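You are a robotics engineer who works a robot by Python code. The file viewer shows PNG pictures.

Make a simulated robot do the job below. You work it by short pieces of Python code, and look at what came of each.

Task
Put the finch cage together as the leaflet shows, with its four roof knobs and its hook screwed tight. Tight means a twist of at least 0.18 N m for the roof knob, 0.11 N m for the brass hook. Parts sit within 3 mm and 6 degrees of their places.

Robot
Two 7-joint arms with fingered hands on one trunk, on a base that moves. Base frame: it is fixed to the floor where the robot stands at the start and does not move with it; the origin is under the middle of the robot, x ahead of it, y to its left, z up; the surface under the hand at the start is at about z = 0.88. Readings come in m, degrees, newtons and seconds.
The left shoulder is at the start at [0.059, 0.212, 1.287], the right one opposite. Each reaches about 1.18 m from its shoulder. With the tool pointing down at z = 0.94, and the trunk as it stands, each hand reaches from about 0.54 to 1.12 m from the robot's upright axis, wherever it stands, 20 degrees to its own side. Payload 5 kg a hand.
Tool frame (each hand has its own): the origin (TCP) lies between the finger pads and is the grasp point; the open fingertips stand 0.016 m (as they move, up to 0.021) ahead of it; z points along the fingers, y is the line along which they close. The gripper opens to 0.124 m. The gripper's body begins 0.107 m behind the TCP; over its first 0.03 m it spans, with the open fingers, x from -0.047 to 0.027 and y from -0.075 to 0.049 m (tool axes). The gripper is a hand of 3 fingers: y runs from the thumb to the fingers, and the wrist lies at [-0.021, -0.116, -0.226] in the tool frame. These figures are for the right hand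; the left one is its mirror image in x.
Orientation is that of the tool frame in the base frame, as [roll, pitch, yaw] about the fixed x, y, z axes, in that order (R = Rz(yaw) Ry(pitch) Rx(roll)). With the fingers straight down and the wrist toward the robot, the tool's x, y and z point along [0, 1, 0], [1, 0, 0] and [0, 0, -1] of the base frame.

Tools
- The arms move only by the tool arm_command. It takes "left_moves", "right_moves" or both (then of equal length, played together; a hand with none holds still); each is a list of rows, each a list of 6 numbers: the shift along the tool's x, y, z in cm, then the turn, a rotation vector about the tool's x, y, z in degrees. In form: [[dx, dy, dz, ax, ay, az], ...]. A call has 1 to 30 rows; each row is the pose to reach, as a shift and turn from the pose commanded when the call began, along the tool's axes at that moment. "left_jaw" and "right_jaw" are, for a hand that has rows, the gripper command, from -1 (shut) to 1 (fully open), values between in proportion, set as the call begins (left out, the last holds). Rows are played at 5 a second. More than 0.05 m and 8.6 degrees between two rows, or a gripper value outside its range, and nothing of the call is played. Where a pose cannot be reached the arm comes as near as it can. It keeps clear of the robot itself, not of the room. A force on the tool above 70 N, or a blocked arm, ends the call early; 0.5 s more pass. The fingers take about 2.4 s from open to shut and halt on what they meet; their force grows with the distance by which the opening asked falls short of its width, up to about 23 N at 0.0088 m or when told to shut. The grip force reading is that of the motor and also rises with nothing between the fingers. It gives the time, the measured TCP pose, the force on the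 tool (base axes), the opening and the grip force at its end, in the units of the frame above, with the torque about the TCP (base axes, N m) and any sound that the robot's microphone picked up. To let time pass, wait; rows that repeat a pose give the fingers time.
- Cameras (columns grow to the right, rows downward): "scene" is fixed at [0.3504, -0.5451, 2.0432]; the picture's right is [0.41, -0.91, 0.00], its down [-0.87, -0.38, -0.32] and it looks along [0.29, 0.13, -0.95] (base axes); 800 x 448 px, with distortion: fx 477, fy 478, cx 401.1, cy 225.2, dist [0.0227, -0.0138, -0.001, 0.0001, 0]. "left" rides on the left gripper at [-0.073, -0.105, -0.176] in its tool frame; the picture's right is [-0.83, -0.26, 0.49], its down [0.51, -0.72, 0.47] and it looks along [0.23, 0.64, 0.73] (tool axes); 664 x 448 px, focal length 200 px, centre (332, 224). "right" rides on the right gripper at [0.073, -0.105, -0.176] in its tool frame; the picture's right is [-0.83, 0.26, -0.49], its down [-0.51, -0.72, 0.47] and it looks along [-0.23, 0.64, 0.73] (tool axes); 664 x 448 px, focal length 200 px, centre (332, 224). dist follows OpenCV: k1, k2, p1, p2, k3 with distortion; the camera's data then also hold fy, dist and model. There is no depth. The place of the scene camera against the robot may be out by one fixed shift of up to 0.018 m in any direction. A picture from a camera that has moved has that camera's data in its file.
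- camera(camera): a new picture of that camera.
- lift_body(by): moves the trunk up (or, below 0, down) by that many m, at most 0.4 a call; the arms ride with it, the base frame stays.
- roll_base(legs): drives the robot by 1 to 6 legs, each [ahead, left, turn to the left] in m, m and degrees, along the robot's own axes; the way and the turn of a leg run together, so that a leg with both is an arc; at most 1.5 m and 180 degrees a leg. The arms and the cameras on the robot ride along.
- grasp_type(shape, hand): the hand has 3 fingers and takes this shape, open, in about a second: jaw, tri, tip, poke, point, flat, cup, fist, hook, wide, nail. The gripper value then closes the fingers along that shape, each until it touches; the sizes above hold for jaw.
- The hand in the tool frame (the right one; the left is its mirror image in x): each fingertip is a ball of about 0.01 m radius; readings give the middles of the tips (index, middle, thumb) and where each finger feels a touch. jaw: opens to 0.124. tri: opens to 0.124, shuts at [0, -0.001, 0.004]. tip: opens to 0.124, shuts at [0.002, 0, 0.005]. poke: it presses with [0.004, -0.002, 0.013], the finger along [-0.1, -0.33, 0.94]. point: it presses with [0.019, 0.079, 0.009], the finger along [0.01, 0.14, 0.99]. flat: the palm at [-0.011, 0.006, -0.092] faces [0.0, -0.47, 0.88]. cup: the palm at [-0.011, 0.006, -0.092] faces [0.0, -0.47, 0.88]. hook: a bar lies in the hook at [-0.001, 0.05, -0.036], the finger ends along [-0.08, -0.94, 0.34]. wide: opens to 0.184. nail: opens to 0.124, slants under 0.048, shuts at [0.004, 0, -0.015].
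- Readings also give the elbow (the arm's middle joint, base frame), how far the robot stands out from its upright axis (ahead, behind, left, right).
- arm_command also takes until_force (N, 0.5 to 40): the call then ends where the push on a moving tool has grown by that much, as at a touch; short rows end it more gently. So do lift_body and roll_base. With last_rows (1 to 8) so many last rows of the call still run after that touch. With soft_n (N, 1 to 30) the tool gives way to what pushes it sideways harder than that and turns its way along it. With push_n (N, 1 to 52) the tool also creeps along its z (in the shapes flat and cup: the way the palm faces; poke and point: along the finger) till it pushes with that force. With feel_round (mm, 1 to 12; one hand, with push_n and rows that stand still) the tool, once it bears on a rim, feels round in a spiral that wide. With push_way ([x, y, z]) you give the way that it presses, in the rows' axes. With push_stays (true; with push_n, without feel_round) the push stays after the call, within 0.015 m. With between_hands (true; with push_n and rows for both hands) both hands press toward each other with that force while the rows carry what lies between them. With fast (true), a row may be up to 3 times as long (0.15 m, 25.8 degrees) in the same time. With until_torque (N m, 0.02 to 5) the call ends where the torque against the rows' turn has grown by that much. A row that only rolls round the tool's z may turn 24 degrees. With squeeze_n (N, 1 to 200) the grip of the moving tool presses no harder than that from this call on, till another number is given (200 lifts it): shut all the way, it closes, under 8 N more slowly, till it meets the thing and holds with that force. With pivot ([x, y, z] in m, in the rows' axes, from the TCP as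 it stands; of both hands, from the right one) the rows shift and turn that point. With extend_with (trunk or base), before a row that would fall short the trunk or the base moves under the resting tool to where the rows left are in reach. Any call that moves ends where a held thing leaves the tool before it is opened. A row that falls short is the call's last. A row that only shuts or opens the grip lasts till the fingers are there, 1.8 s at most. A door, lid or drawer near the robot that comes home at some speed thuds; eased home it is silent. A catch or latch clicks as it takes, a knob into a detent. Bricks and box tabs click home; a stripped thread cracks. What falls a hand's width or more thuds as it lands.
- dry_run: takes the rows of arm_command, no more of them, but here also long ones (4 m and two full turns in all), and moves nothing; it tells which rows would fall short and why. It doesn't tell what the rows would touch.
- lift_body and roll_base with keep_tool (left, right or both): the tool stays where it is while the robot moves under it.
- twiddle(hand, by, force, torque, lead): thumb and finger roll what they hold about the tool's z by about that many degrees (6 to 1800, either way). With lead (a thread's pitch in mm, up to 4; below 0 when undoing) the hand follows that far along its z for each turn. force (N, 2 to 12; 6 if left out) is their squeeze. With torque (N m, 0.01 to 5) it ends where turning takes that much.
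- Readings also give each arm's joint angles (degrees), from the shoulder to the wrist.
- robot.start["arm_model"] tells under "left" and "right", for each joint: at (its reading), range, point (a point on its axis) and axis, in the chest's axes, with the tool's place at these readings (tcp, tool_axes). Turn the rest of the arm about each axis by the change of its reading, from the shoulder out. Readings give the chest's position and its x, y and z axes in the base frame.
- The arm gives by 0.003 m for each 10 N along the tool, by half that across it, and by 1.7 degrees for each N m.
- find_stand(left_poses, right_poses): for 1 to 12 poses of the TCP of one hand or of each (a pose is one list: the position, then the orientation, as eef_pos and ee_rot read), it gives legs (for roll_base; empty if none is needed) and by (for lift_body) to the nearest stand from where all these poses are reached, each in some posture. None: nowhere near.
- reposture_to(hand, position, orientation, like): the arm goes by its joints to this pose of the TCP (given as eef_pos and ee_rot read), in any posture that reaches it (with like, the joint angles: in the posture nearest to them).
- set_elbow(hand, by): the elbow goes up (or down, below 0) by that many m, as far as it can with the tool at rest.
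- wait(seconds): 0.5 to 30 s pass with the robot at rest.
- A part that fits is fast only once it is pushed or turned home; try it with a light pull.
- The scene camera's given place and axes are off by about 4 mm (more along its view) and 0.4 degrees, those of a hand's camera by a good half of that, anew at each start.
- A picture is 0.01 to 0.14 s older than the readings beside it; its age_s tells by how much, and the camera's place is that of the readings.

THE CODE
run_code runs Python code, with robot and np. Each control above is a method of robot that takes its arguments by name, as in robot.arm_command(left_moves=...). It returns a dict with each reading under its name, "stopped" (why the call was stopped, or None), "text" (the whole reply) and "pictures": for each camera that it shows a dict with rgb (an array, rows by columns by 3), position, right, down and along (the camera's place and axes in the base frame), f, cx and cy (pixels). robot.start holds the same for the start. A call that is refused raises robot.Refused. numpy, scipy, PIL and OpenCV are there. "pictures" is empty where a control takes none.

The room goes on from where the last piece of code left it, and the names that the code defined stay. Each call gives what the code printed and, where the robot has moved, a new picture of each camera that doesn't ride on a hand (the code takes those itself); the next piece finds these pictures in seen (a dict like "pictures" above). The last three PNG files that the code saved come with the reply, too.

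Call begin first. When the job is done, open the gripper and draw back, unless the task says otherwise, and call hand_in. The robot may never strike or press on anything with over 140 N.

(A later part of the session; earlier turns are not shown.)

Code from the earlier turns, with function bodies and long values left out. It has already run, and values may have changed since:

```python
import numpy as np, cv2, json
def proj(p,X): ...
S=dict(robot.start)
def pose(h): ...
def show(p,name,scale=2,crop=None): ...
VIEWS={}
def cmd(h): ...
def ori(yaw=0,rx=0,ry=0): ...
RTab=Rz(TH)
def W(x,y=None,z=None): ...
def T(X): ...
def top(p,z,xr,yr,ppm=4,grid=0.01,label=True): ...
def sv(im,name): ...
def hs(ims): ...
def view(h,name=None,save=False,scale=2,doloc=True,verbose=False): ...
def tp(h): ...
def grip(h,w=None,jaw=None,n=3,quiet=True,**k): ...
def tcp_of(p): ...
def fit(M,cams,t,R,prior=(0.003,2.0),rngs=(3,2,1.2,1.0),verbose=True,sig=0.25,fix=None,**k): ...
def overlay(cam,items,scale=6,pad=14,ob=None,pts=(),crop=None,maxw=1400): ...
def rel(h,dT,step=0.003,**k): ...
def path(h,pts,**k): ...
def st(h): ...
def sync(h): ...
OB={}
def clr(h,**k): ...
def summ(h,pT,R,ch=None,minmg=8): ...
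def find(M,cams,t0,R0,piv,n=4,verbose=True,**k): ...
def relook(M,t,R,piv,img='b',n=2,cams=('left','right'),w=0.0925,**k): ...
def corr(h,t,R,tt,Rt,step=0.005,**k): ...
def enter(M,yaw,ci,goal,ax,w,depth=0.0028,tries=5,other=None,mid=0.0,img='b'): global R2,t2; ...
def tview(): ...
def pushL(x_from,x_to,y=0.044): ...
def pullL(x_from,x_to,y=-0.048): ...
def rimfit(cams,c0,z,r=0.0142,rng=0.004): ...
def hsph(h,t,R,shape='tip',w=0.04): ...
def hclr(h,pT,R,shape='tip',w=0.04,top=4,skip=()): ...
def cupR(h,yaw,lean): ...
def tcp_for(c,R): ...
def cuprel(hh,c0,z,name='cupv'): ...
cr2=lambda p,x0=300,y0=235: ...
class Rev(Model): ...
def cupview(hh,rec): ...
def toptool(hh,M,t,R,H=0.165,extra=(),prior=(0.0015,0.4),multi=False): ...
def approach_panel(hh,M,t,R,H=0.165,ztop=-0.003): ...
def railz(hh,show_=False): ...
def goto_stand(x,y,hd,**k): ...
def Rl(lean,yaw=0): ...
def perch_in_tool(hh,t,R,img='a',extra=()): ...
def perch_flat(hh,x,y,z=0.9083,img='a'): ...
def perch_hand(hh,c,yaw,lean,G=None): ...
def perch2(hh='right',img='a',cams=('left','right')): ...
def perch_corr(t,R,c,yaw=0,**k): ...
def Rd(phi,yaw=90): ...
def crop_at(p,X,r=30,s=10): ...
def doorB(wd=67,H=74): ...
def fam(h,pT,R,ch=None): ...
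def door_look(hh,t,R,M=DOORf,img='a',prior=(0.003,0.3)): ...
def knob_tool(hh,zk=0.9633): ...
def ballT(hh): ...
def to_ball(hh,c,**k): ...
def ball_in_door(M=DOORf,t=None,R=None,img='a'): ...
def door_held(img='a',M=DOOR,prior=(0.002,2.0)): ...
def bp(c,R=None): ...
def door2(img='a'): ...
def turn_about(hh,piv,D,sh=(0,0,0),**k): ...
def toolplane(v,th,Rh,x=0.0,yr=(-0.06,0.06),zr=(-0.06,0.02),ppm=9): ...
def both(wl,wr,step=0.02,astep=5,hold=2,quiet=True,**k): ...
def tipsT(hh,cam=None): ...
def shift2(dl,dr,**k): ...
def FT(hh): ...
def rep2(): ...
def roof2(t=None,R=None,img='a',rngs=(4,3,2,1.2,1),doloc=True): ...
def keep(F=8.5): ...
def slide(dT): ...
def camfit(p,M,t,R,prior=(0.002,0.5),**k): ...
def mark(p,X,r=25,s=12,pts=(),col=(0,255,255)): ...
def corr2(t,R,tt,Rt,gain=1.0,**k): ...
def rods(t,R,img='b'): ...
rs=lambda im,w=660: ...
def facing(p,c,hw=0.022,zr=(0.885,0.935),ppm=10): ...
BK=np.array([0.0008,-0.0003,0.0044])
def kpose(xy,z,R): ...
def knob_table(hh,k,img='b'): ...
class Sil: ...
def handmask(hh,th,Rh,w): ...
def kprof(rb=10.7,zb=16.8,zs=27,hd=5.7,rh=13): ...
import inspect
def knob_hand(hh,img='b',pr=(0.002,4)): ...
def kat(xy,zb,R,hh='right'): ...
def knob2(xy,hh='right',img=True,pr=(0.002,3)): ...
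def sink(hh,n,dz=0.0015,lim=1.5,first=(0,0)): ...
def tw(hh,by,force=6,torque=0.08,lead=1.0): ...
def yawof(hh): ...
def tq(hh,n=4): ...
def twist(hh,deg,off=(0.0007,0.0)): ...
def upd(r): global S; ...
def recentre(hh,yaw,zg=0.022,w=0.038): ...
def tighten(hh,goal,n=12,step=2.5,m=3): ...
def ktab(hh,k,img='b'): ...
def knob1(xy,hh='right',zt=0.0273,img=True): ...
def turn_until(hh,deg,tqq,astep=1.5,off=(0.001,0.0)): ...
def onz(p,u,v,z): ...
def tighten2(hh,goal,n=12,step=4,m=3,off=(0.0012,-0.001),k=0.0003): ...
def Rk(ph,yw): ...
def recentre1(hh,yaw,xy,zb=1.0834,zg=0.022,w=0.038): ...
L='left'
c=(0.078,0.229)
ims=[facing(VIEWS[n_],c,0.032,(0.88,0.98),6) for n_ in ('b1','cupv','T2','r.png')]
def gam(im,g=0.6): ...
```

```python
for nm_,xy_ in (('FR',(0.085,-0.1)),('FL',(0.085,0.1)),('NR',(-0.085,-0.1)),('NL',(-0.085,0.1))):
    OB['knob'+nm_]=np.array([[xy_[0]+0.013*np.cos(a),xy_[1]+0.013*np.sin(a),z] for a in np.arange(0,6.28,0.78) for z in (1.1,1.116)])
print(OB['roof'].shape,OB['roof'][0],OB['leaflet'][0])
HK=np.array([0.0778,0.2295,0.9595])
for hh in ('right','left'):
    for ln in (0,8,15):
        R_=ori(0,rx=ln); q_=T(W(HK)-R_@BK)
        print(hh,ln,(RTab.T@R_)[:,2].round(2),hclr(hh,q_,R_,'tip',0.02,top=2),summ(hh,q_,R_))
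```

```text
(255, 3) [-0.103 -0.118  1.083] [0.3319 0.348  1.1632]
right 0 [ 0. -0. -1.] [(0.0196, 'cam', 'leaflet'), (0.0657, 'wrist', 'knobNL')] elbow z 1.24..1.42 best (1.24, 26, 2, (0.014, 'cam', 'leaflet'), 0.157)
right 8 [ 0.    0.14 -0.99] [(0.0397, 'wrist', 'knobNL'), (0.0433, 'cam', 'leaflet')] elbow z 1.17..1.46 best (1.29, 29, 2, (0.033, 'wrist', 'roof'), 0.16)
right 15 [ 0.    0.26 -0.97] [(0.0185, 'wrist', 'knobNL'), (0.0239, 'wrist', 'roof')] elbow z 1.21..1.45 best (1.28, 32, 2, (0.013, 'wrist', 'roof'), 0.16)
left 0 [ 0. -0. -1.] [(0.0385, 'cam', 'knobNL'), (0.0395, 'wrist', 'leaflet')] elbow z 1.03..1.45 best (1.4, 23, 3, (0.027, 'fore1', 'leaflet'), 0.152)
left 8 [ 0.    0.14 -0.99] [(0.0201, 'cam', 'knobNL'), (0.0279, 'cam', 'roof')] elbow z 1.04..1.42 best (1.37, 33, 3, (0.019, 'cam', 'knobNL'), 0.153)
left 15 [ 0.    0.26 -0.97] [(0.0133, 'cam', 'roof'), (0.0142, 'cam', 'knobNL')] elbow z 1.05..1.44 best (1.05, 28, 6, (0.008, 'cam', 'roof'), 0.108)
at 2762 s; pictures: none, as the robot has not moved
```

```python
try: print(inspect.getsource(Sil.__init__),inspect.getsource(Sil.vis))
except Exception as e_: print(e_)
def fprof(r=10,hc=8,rt=3,ht=15.5): return [(0,0),(r,0),(r,hc),(rt,ht),(0,ht)]
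cams=[VIEWS[n_] for n_ in ('cupv','T2','r.png','k5','hk1')]
for pr_ in ((10,8,3,15.5),(10,8,3,14),(9.7,8,3,15.5),(10,9,3,15)):
    FOOT=Sil(fprof(*pr_)); FOOT.mask=None
    for c_ in cams[:3]:
        t_,R_=fit(FOOT,[c_],W(0.078,0.2295,0.8933),RTab,prior=(np.array([0.003,0.003,0.00002]),0.02),need=None)
```

```text
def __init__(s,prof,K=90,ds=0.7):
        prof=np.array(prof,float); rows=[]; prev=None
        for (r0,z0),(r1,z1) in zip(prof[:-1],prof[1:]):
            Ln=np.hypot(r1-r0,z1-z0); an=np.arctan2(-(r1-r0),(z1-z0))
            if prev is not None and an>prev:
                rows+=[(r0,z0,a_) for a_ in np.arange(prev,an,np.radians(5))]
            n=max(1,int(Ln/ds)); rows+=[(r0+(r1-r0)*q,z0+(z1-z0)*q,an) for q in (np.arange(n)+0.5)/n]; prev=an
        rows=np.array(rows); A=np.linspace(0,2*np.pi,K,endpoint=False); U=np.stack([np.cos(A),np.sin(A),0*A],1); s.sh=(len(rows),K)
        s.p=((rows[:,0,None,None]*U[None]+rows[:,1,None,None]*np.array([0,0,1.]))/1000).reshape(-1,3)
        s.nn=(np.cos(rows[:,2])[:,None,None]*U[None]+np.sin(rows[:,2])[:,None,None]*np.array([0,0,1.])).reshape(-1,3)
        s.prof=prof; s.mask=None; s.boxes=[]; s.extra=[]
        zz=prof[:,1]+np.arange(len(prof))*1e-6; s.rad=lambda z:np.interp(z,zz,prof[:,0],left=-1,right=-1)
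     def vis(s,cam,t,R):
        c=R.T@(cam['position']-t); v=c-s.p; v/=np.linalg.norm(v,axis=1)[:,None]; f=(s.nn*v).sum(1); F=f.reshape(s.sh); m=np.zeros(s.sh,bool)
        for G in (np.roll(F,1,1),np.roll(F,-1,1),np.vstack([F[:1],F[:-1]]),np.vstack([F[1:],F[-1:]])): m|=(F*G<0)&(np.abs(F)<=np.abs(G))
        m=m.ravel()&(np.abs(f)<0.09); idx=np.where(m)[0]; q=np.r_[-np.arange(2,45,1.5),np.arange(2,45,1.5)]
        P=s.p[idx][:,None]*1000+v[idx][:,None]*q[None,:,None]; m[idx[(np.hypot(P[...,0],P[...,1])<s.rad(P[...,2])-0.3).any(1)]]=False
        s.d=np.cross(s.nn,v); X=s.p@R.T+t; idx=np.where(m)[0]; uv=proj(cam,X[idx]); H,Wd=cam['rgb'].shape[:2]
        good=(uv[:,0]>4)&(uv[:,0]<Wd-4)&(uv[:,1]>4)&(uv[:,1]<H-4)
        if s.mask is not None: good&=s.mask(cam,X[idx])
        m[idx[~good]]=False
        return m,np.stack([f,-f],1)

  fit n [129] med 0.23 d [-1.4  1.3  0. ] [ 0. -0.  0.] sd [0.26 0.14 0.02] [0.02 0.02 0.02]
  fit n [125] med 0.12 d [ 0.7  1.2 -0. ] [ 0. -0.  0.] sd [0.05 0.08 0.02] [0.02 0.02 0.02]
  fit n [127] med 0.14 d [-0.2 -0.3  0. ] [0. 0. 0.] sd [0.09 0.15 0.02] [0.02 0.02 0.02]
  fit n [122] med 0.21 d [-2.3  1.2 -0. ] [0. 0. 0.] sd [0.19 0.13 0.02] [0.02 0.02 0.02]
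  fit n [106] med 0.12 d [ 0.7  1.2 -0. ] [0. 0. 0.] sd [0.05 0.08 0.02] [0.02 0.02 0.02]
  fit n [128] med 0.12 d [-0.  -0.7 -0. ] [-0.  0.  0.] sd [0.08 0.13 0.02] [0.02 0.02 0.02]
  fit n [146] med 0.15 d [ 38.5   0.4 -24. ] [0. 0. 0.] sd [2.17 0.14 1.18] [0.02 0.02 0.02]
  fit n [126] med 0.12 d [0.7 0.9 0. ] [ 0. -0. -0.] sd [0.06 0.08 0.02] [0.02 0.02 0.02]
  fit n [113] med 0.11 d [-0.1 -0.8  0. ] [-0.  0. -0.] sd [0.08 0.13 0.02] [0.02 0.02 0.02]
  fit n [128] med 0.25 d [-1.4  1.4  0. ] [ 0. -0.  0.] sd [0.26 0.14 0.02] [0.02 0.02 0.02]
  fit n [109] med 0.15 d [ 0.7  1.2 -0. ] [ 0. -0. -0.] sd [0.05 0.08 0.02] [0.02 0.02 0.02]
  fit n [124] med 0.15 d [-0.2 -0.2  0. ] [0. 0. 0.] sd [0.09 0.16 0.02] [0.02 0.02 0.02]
at 2762 s; pictures: none, as the robot has not moved
```

```python
FOOT=Sil(fprof(10,8,3,14.5)); FOOT.mask=None
path('left',[((0.05,0.24,1.29),ori(-55)),((-0.12,0.48,1.31),ori(-20))],step=0.025,astep=4); st('left'); clr('left')
h='right'; Rg=ori(0,rx=6)
grip(h,0.024,n=4)
qk=lambda z:T(W(HK[0],HK[1],z)-Rg@BK)
path(h,[((0.0,0.02,1.2),Rl(0,20)),(qk(1.18),Rg)],step=0.025,astep=4); st(h); clr(h)
path(h,[(qk(1.06),Rg)],step=0.015,until_force=5); st(h); clr(h)
p=view(h,'hk3'); show(p,'a',2); print(p.get('nloc'))
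```

```text
left [-0.1205  0.4787  1.3117] elbow [-0.61  0.69  1.39] [103.8, 85.5, -75.4, 110.6, 94.2, -71.7, 6.2] w 0.0119
  clear left [(0.252, 'palm', 'leaflet'), (0.32, 'palm', 'gusset'), (0.341, 'wrist', 'leaflet')] camself 0.089
right [0.077  0.229  1.1822] elbow [-0.21 -0.22  1.47] [110.7, 5.9, -104.1, 79.8, 68.6, -66.3, 84.5] w 0.0262
  clear right [(0.147, 'palm', 'leaflet'), (0.163, 'palm', 'knobFL'), (0.186, 'palm', 'postFL')] camself 0.16
right [0.0777 0.2281 1.0628] elbow [-0.2  -0.21  1.41] [103.2, 4.6, -108.9, 78.7, 60.6, -61.2, 89.8] w 0.0262
  clear right [(0.077, 'cam', 'leaflet'), (0.079, 'palm', 'knobFL'), (0.092, 'palm', 'roof')] camself 0.161
None
at 2777 s; pictures: scene, a.png
```

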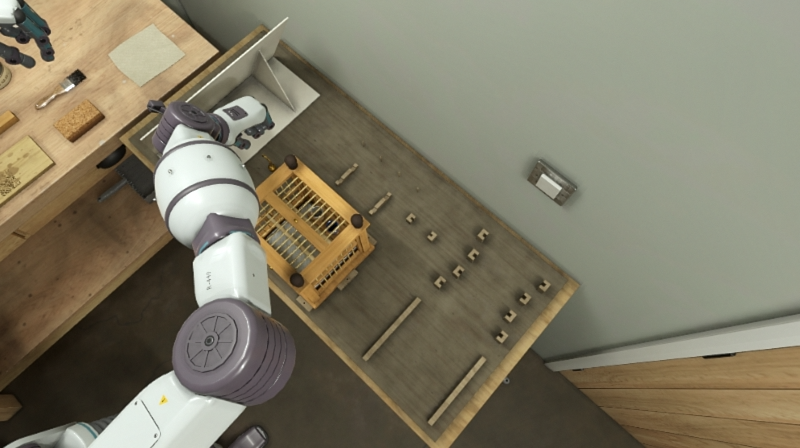

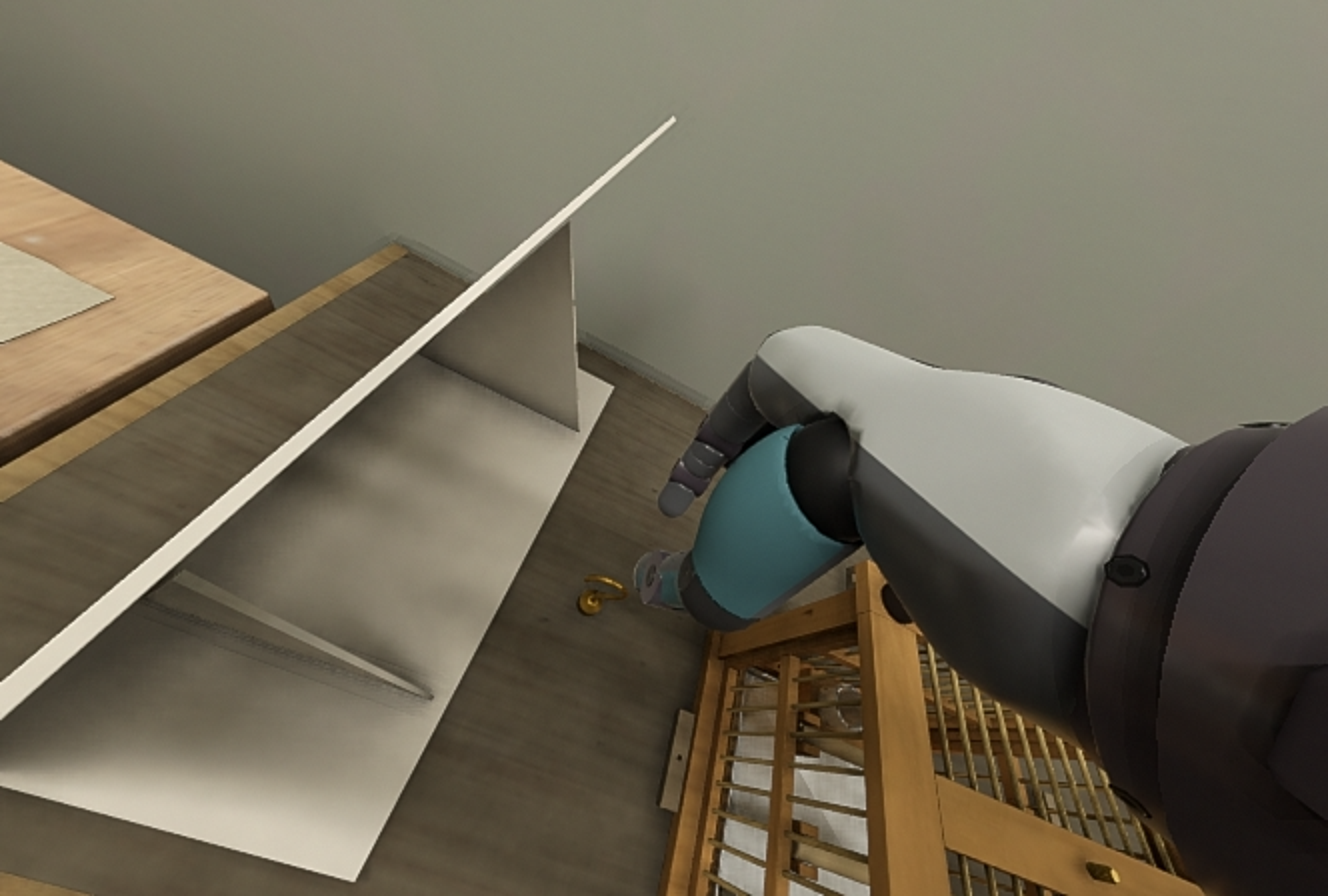

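```python
def wire(t,R,Rr=0.016,zc=0.0502):
    a=np.radians(np.arange(-45,181,15)); P=np.r_[[[0,0,z] for z in (0.016,0.022,0.028,0.0317)],np.stack([0*a,-Rr*np.cos(a),zc+Rr*np.sin(a)],1)]
    return t+P@R.T
def hook_table(img='b'):
    p=view(h,'hk'); th,Rh=tcp_of(p); FOOT.mask=handmask(h,th,Rh,S[h+'_gripper_width'])
    t,R=fit(FOOT,[p],W(0.078,0.2295,0.8933),RTab,prior=(np.array([0.004,0.004,0.00001]),0.02),rngs=(4,3,2,1.2,1),need=None,verbose=False)
    e=T(t)+[0,0,0.0662]-T(th+Rh@BK); e2=HK-T(pose(h)[0]+pose(h)[1]@BK); print('foot',T(t),'cam err',np.round(e*1000,1),'read err',np.round(e2*1000,1),p.get('nloc'))
    if img: sv(overlay(p,[(FOOT,t,R)],pad=22,ob=fit.ob[0],scale=10,pts=wire(t,R)),img)
    return e,e2
path(h,[(qk(0.988),Rg)],step=0.01,until_force=4,hold=3); st(h); clr(h)
e,e2=hook_table(); show(VIEWS['hk'],'a',2)
```

```text
right [0.0775 0.2284 0.9898] elbow [-0.2  -0.2   1.37] [98.5, 3.3, -111.7, 75.9, 56.1, -57.9, 92.4] w 0.0262
  clear right [(0.032, 'cam', 'leaflet'), (0.059, 'wrist', 'roof'), (0.06, 'palm', 'roof')] camself 0.161
foot [0.0784 0.2291 0.8933] cam err [  0.9   0.6 -26.9] read err [  0.6  -0.1 -26. ] 2
at 2781 s; pictures: scene, b.png, a.png
```

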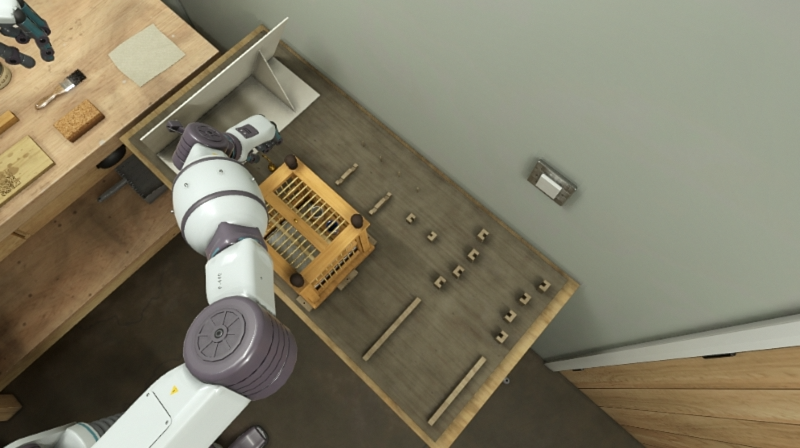

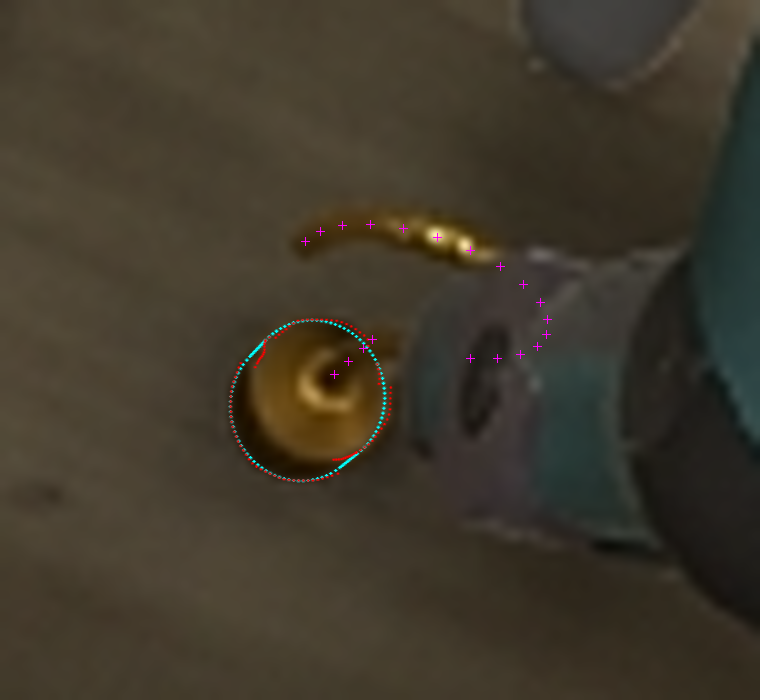

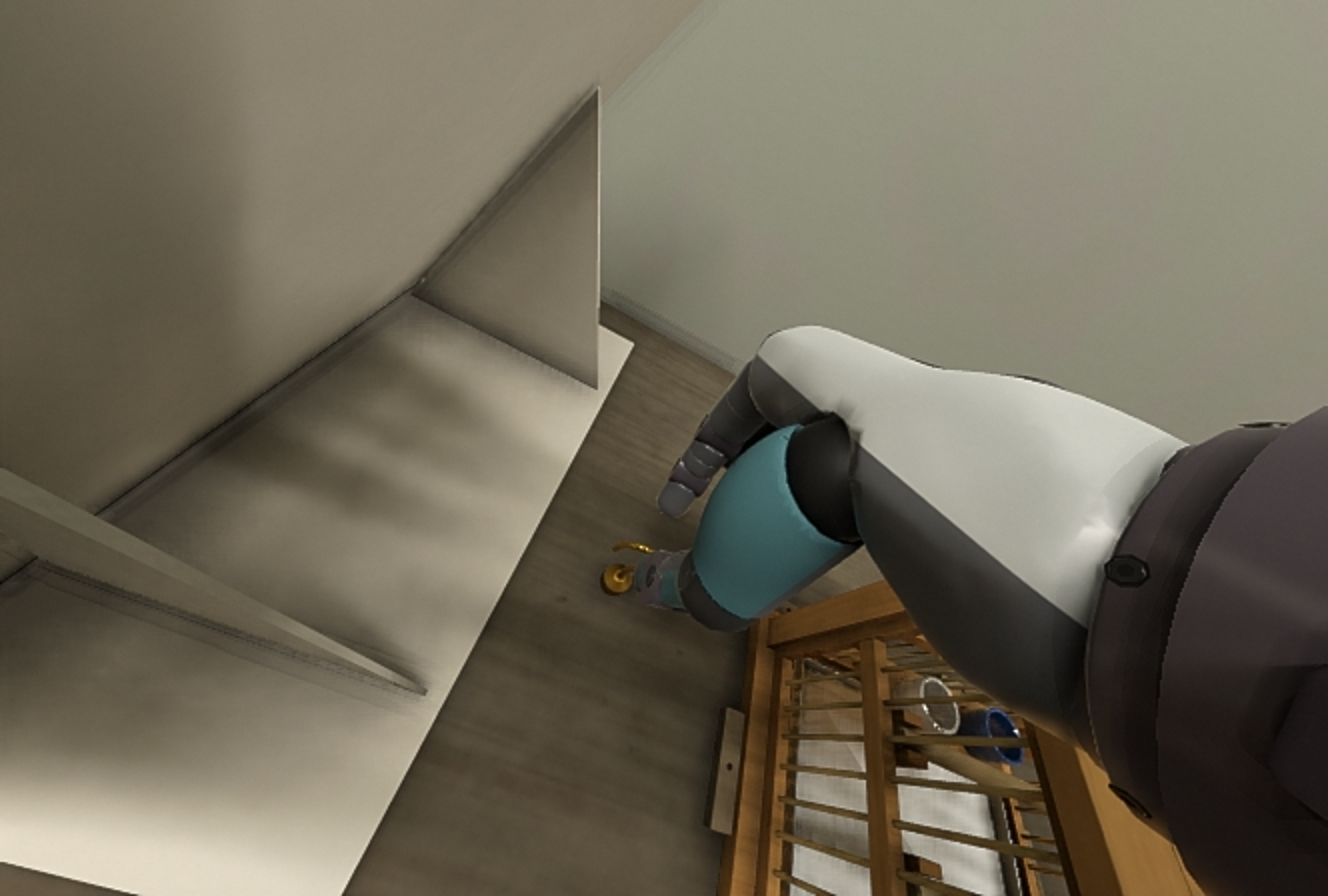

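```python
rel(h,(0.0008,0.0004,-0.027),step=0.004,quiet=True,hold=3,until_force=3); print(FT(h)); clr(h)
e,e2=hook_table(); print(S['right_fingertips'])
```

```text
[ 0.05  0.12 -0.39]
  clear right [(0.029, 'cam', 'leaflet'), (0.04, 'wrist', 'roof'), (0.047, 'fore1', 'knobNL')] camself 0.16
foot [0.0817 0.227  0.8933] cam err [ 4.3 -2.8  0.9] read err [ 0.5 -2.1  0.1] 2
[[0.0017, 0.0203, 0.0053], [-0.0121, -0.0057, -0.0561], [-0.0001, -0.0227, 0.0034]]
at 2783 s; pictures: scene, b.png
```

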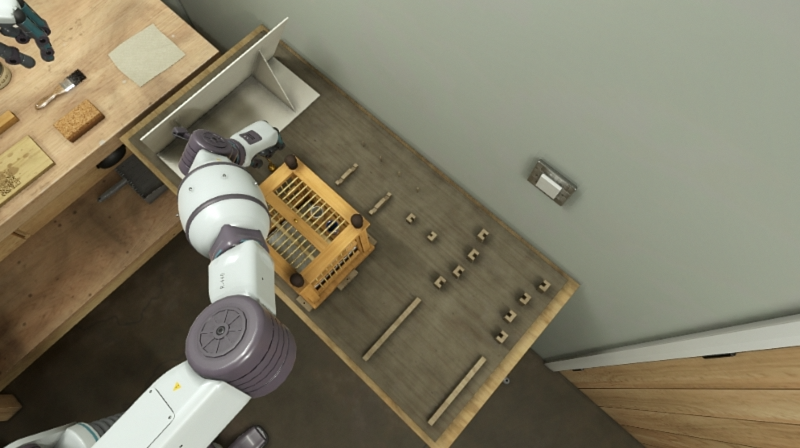

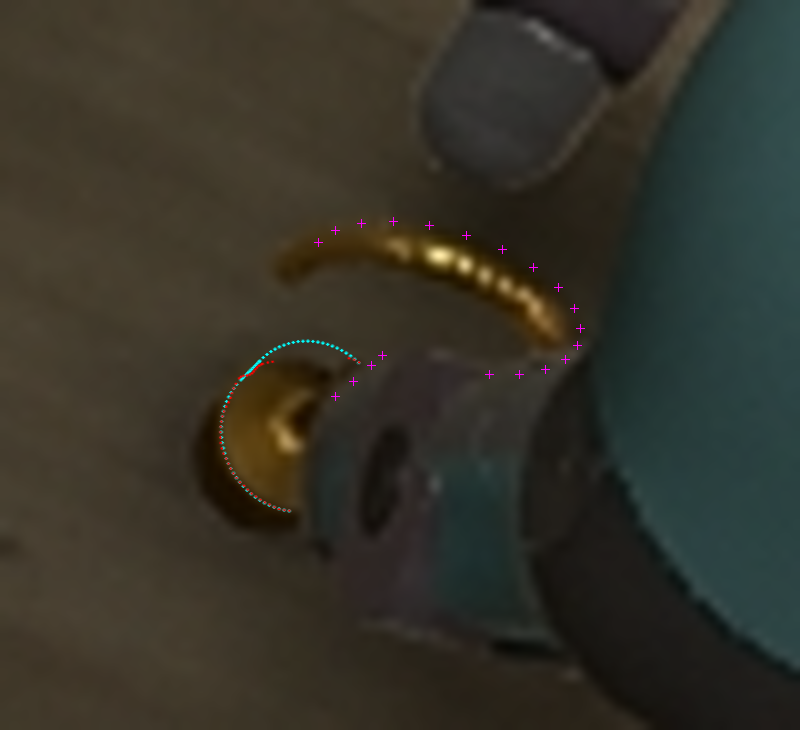

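```python
p=VIEWS['hk']; th,Rh=tcp_of(p)
t,R=fit(FOOT,[p],W(0.0782,0.2294,0.8933),RTab,prior=(np.array([0.002,0.002,0.00001]),0.02),rngs=(1.2,1,1),need=None)
print(T(t),np.round((T(t)+[0,0,0.0662]-T(th+Rh@BK))*1000,1))
sv(overlay(p,[(FOOT,t,R)],pad=22,ob=fit.ob[0],scale=10,pts=np.r_[wire(t,R),[th+Rh@BK]]),'b')
```

```text
fit n [68] med 0.1 d [-0.6 -0.2  0. ] [-0. -0.  0.] sd [0.1  0.12 0.01] [0.02 0.02 0.02]
[0.0776 0.2292 0.8933] [ 0.2 -0.5  0.9]
at 2783 s; pictures: b.png
```

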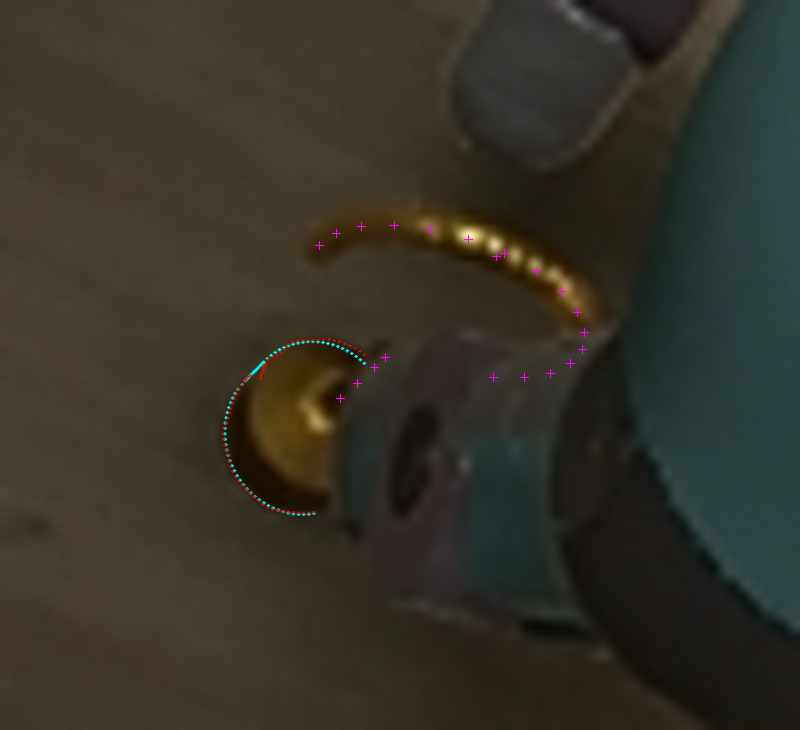

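```python
rel(h,(-0.0002,-0.0003,0.0005),quiet=True,hold=2)
for w_ in (0.016,0.010):
    grip(h,w_,n=4); print(S['right_gripper_width'],S['right_grip_force'],S.get('right_touch'),S['right_fingertips'])
grip(h,0.0008,n=6); print(S['right_gripper_width'],S['right_grip_force'],S.get('right_touch'),S['right_fingertips'],FT(h))
p=view(h,'hk'); a,_=crop_at(p,(0.078,0.229,0.945),36,10); sv(a,'b')
```

```text
0.0137 0.2 None [[0.002, 0.018, 0.0049], [-0.0116, -0.0045, -0.0565], [0.0, -0.0187, 0.004]]
0.0092 0.0 None [[0.0021, 0.0145, 0.0059], [-0.0116, -0.0045, -0.0565], [0.0006, -0.0157, 0.0035]]
0.0 10.0 None [[0.0052, 0.002, 0.0029], [-0.0126, -0.0019, -0.0703], [-0.0053, -0.005, 0.0012]] [ 0.15 -0.13  0.14]
at 2789 s; pictures: scene, b.png
```

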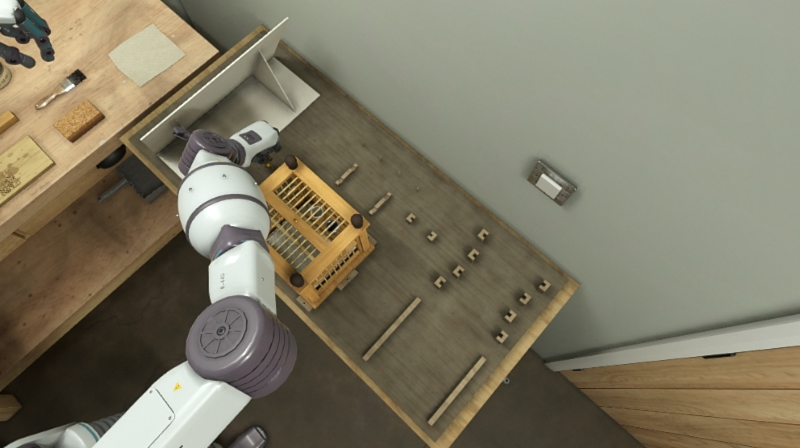

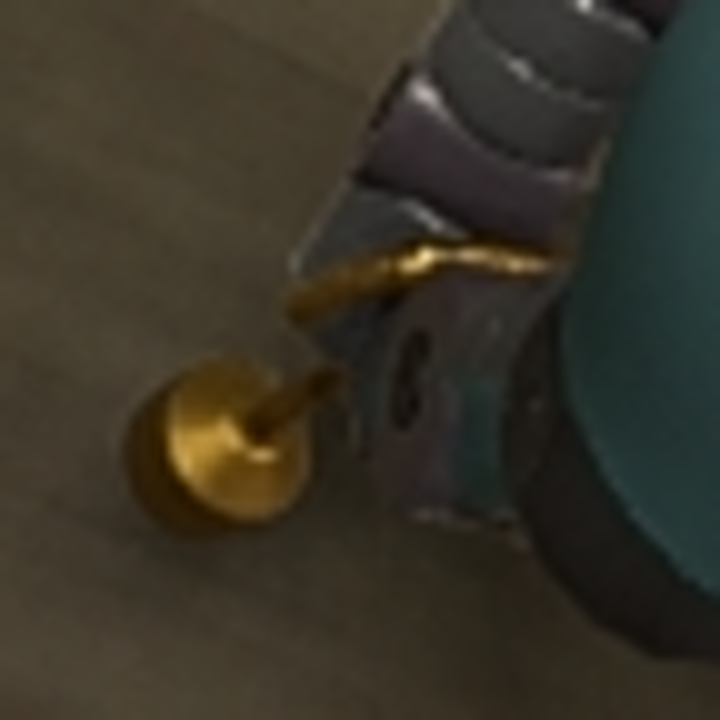

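```python
p=VIEWS['hk']; th,Rh=tcp_of(p); FOOT.mask=None
best=[]
for z in (0.8933,0.899,0.905):
    u0,v0=proj(p,W(0.078,0.229,0.945)[None])[0]; c0=onz(p,int(u0)-36+20.3,int(v0)-36+45.9,z)
    t,R=fit(FOOT,[p],W(c0),RTab,prior=(np.array([0.002,0.002,0.00001]),3),rngs=(1.5,1.2,1),need=None); print(z,T(t),(RTab.T@R[:,2]).round(3))
q=view('left','hkl'); a,_=crop_at(q,(0.078,0.229,0.945),36,10)
sv(hs([overlay(p,[(FOOT,t,R)],pad=22,ob=fit.ob[0],scale=10,pts=wire(t,R)),a]),'b'); show(p,'a',2)
print(robot.wait(seconds=1)['text'])
```

```text
fit n [93] med 0.12 d [-0.6  1.   0. ] [ 0.54  0.35 -0.03] sd [0.24 0.13 0.01] [1.71 2.74 3.  ]
0.8933 [0.0821 0.2337 0.8933] [ 0.006 -0.009  1.   ]
  fit n [97] med 0.09 d [-0.4  0.8  0. ] [ 2.65 -0.77  0.06] sd [0.24 0.15 0.01] [2.29 2.95 3.  ]
0.899 [0.0798 0.2347 0.899 ] [-0.013 -0.046  0.999]
  fit n [97] med 0.07 d [-0.3  0.5  0. ] [ 3.26 -0.92 -0.06] sd [0.23 0.15 0.01] [2.32 2.96 3.  ]
0.905 [0.0772 0.2357 0.905 ] [-0.016 -0.057  0.998]
time: 2789.7
left_eef_pos: [0.5864, 0.294, 1.3104]
left_ee_rot: [-179.9, 0.1, 51.6]
left_wrist_force: [-1.1, 0.3, -0.7]
left_mean force: [0.15, 0.09, 0.01]
left_ft_torque: [-0.02, 0.01, -0.01]
left_gripper_width: 0.0119
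left_grip_force: 0.0
left_shape: tip
left_fingertips: [[-0.0026, 0.0145, 0.0051], [0.0124, -0.004, -0.0566], [-0.0005, -0.0162, 0.0045]]
left_joint angles: [103.7, 85.4, -75.5, 110.5, 94.0, -71.8, 6.4]
left_elbow: [0.1868, 0.6512, 1.3892]
right_eef_pos: [0.6953, -0.0067, 0.9641]
right_ee_rot: [-179.8, -5.9, 71.4]
right_wrist_force: [0.0, -0.1, -0.4]
right_mean force: [-0.04, -0.08, 0.05]
right_ft_torque: [0.0, -0.01, -0.01]
right_gripper_width: 0.0
right_grip_force: 10.9
right_shape: tip
right_fingertips: [[0.0052, 0.002, 0.0029], [-0.0126, -0.0019, -0.0703], [-0.0053, -0.005, 0.0012]]
right_joint angles: [96.9, 2.7, -112.7, 74.7, 54.5, -56.8, 93.4]
right_elbow: [0.2979, -0.3217, 1.3507]
trunk travel left (down, up): [-0.559, 0.005]
robot x, y, heading: [-0.1044, 0.0205, -18.2]
stands out: [0.823, 0.26, 0.763, 0.292]
chest position: [-0.1147, 0.0268, 1.3767]
chest axes: [[0.9409, -0.3083, -0.1402], [0.3114, 0.9503, 0.0], [0.1333, -0.0437, 0.9901]]
at 2790 s; pictures: scene, b.png, a.png
```

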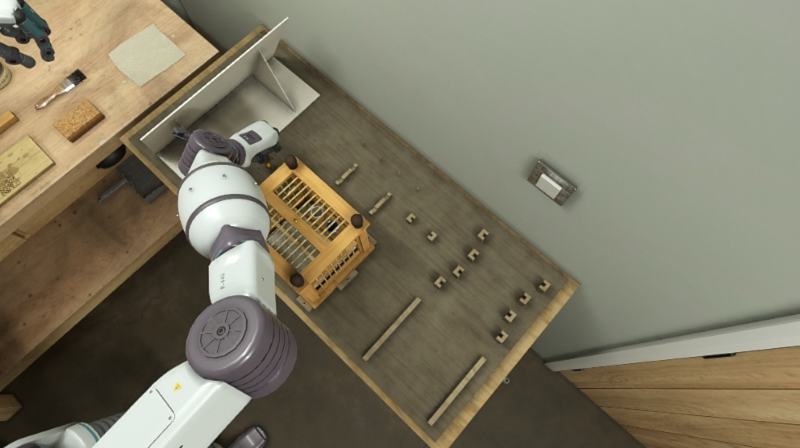

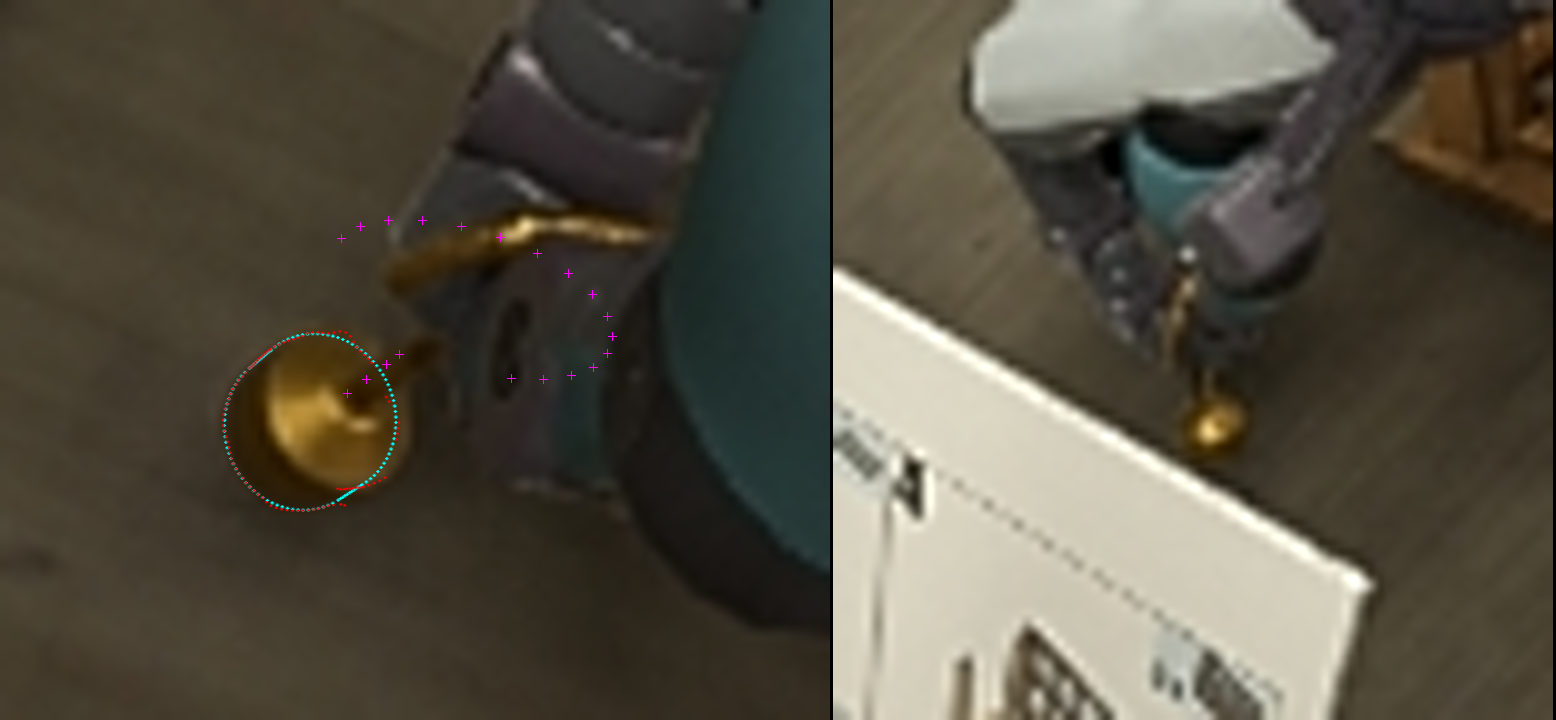

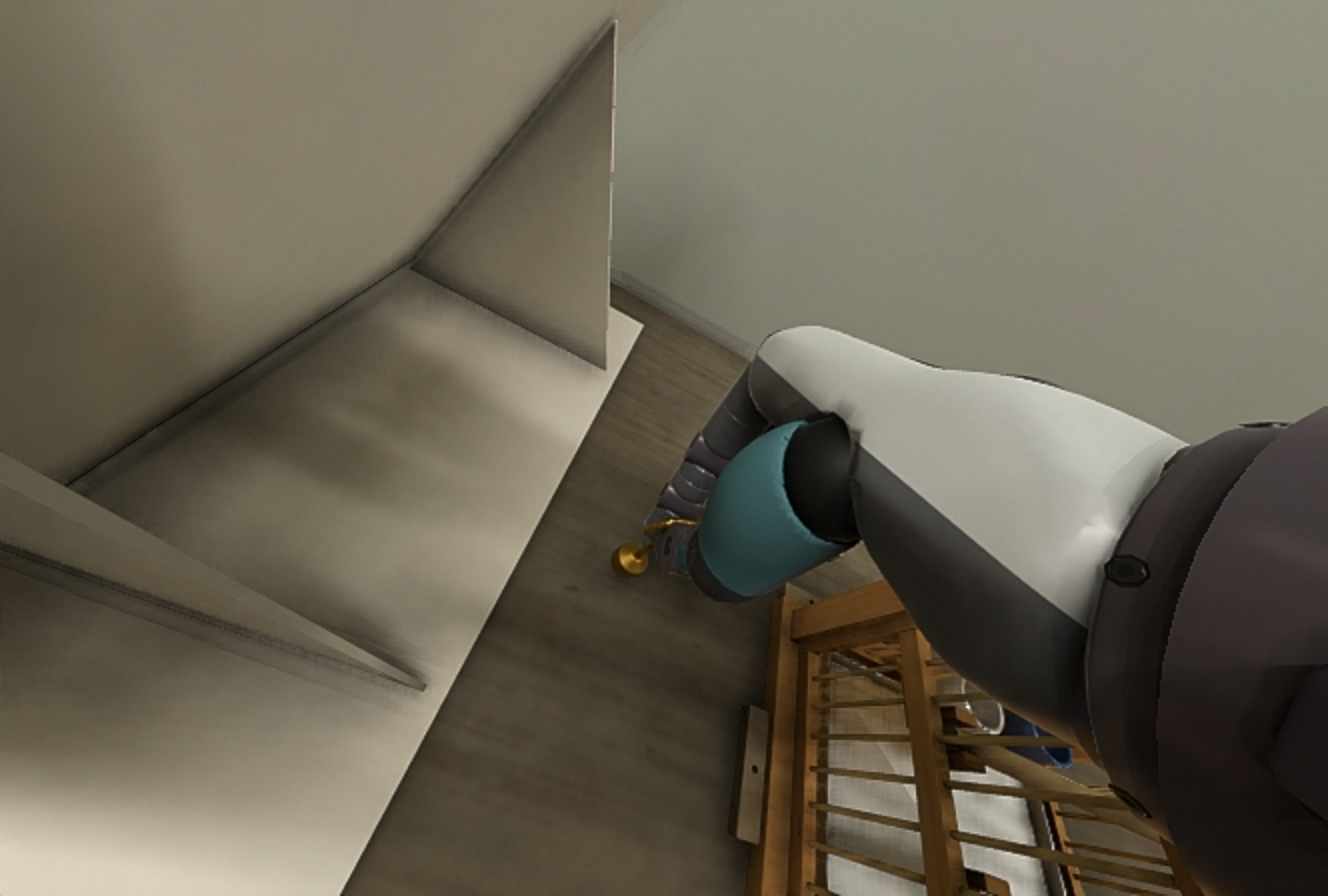

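```python
sync(h)
rel(h,(0,0,-0.009),step=0.002,quiet=True,hold=3); print(tp(h),FT(h))
ims=[]
for i in range(5):
    p=view(h,'hk'); ims.append(cv2.resize(p['rgb'][245:305,295:355],None,fx=5,fy=5,interpolation=cv2.INTER_CUBIC))
    rel(h,(0,0,-0.002),step=0.002,quiet=True,hold=3); f=FT(h); print(tp(h),f,S['right_fingertips'][0],S['right_fingertips'][2])
    if np.linalg.norm(f)>1.0: break
p=view(h,'hk'); ims.append(cv2.resize(p['rgb'][245:305,295:355],None,fx=5,fy=5,interpolation=cv2.INTER_CUBIC))
sv(gam(hs(ims),0.7),'b'); clr(h)
```

```text
[0.0778 0.2291 0.955 ] [ 0.46 -0.05  0.28]
   !! stopped in row 4 (right hand) the held thing left the tool; the commanded pose is now the measured one
t=2792.6 stop=stopped in row 4 (right hand): the held thing left the tool; the commanded pose is now the measured one pos=[0.6937, -0.0069, 0.9527] rot=[-179.8, -5.9, 71.4] F=[0.4, 0.0, 0.4] T=[0.0, 0.04, 0.02] w=0.0 gf=16.6
   > left_mean force: [0.2, -0.55, -0.19]
   > right_mean force: [-0.26, -0.03, -0.48]
   > right_touch: [[0.0007, 0.0015, -0.0158], -, -]
   > right joints allow a turn about the tool's z of: [80.0, -40.0]
   > stopped in row 4 (right hand): the held thing left the tool; the commanded pose is now the measured one
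   err [-1.6 -0.3 -0.4] [0. 0. 0.]
[0.0762 0.2287 0.9527] [-0.24 -0.11 -0.48] [0.0044, 0.0001, 0.0028] [-0.0056, -0.004, 0.0012]
[0.077  0.2296 0.9499] [ 0.12 -0.2  -0.01] [0.0049, -0.0005, 0.0023] [-0.0065, -0.0029, 0.0003]
[0.0764 0.2291 0.9489] [ 0.22  0.12 -0.12] [0.0046, -0.002, 0.003] [-0.0068, -0.002, 0.0001]
[0.076  0.2296 0.9475] [ 0.13  0.13 -0.06] [0.0046, -0.002, 0.003] [-0.0068, -0.002, 0.0001]
[0.0777 0.2295 0.9448] [-0.25 -0.3  -0.15] [0.0053, -0.0028, 0.0021] [-0.0068, -0.002, 0.0001]
  clear right [(0.027, 'wrist', 'roof'), (0.03, 'fore1', 'knobNL'), (0.036, 'cam', 'leaflet')] camself 0.16
at 2797 s; pictures: scene, b.png
```

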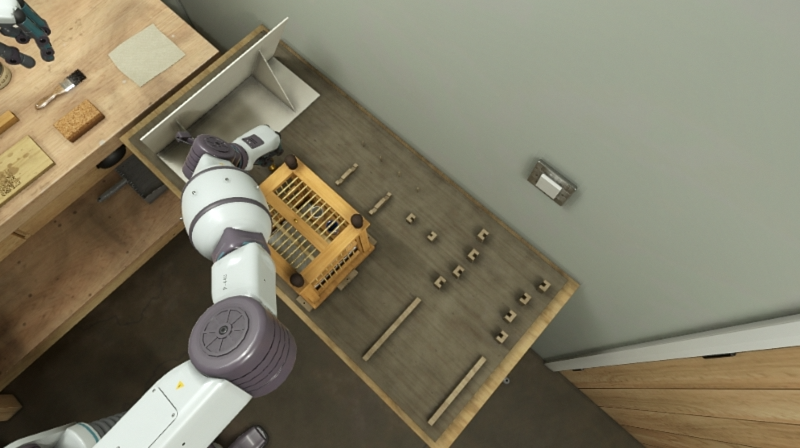

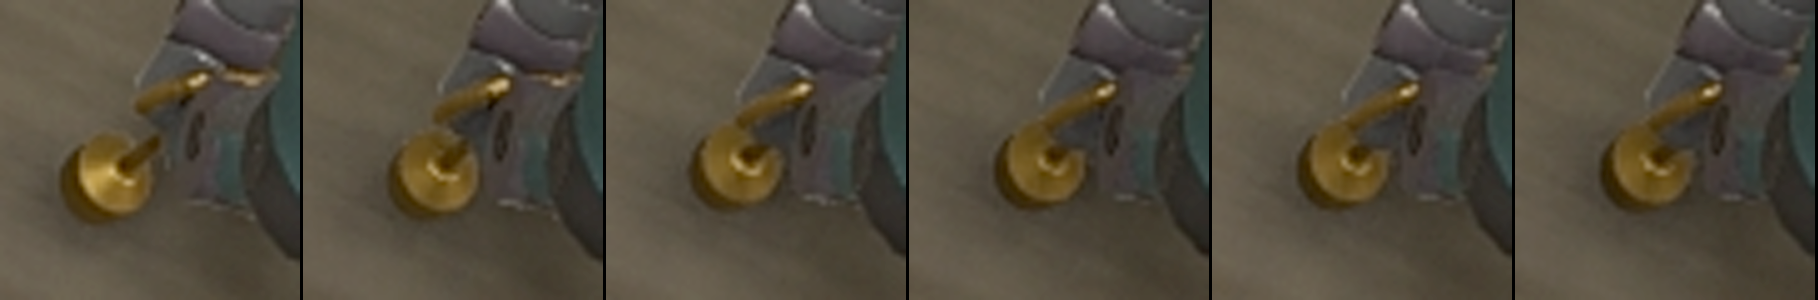

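```python
ims=[]
for i in range(4):
    rel(h,(0,0,-0.0015),step=0.002,quiet=True,hold=3); f=FT(h); print(tp(h),f,S['right_fingertips'][0],S['right_fingertips'][2],S.get('right_touch'),S['right_grip_force'])
    p=view(h,'hk'); ims.append(cv2.resize(p['rgb'][245:305,295:355],None,fx=6,fy=6,interpolation=cv2.INTER_CUBIC))
    if np.linalg.norm(f)>0.8: break
sv(gam(hs(ims),0.7),'b'); clr(h)
q=view('left','hkl'); a,_=crop_at(q,(0.078,0.229,0.935),30,12); sv(gam(a,0.7),'a')
```

```text
[0.0774 0.2298 0.9429] [-0.11  0.17  0.23] [0.0053, -0.0028, 0.0021] [-0.0068, -0.002, 0.0001] [[0.0014, 0.0004, -0.0173], None, None] 23.2
[0.0777 0.2309 0.9428] [0.15 0.08 0.74] [0.0053, -0.0028, 0.0021] [-0.0068, -0.002, 0.0001] [[0.0023, 0.0002, -0.0177], None, None] 23.0
[0.0777 0.2288 0.9416] [-0.06  0.14  2.17] [0.0056, -0.0032, 0.0023] [-0.0068, -0.002, 0.0001] [[0.0021, 0.0015, -0.0184], None, None] 23.1
  clear right [(0.025, 'wrist', 'roof'), (0.028, 'fore1', 'knobNL'), (0.038, 'cam', 'leaflet')] camself 0.16
at 2800 s; pictures: scene, b.png, a.png
```

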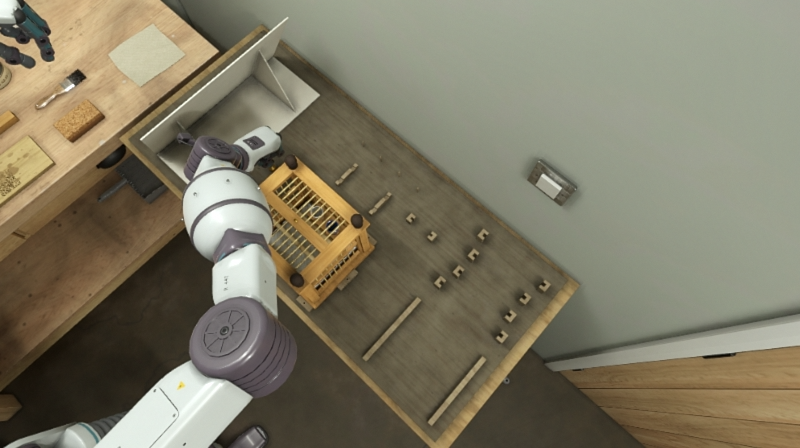

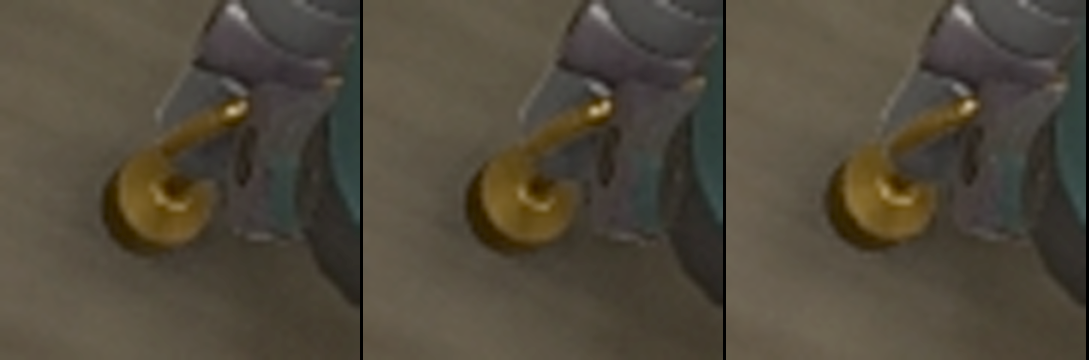

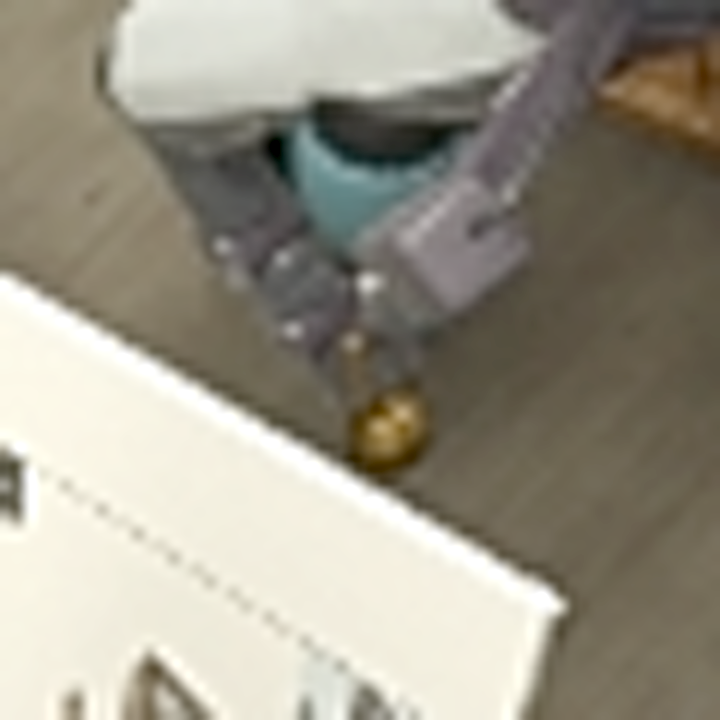

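```python
ims=[]
def hcrop(s=6):
    p=view(h,'hk'); return cv2.resize(p['rgb'][245:305,295:355],None,fx=s,fy=s,interpolation=cv2.INTER_CUBIC)
for dz in (0.006,0.02):
    r=rel(h,(0,0,dz),step=0.003,quiet=True,hold=3); print(tp(h),FT(h),S.get('right_touch'),S['right_grip_force']); ims.append(hcrop())
    if r['stopped']: break
if not r['stopped']:
    p0=T(cmd(h)[0]); r=path(h,[(np.r_[p0[:2],1.05],Rg)],step=0.008); ims.append(hcrop())
    if not r['stopped']: r=path(h,[(np.r_[p0[:2],1.19],Rg)],step=0.012); ims.append(hcrop())
print(tp(h),S.get('right_touch'),S['right_grip_force'],S['right_fingertips'])
sv(gam(hs(ims),0.7),'b')
```

```text
[0.0782 0.23   0.9467] [-0.22  0.09 -0.15] [[0.0019, 0.001, -0.0181], None, None] 22.8
[0.0777 0.2288 0.9661] [-0.08  0.05 -0.13] [[0.002, 0.0007, -0.0183], None, None] 22.9
[0.0786 0.2283 1.19  ] [[0.0023, 0.0002, -0.0183], None, None] 22.4 [[0.0056, -0.0032, 0.0023], [-0.0126, -0.0019, -0.0703], [-0.0068, -0.002, 0.0001]]
at 2809 s; pictures: scene, b.png
```

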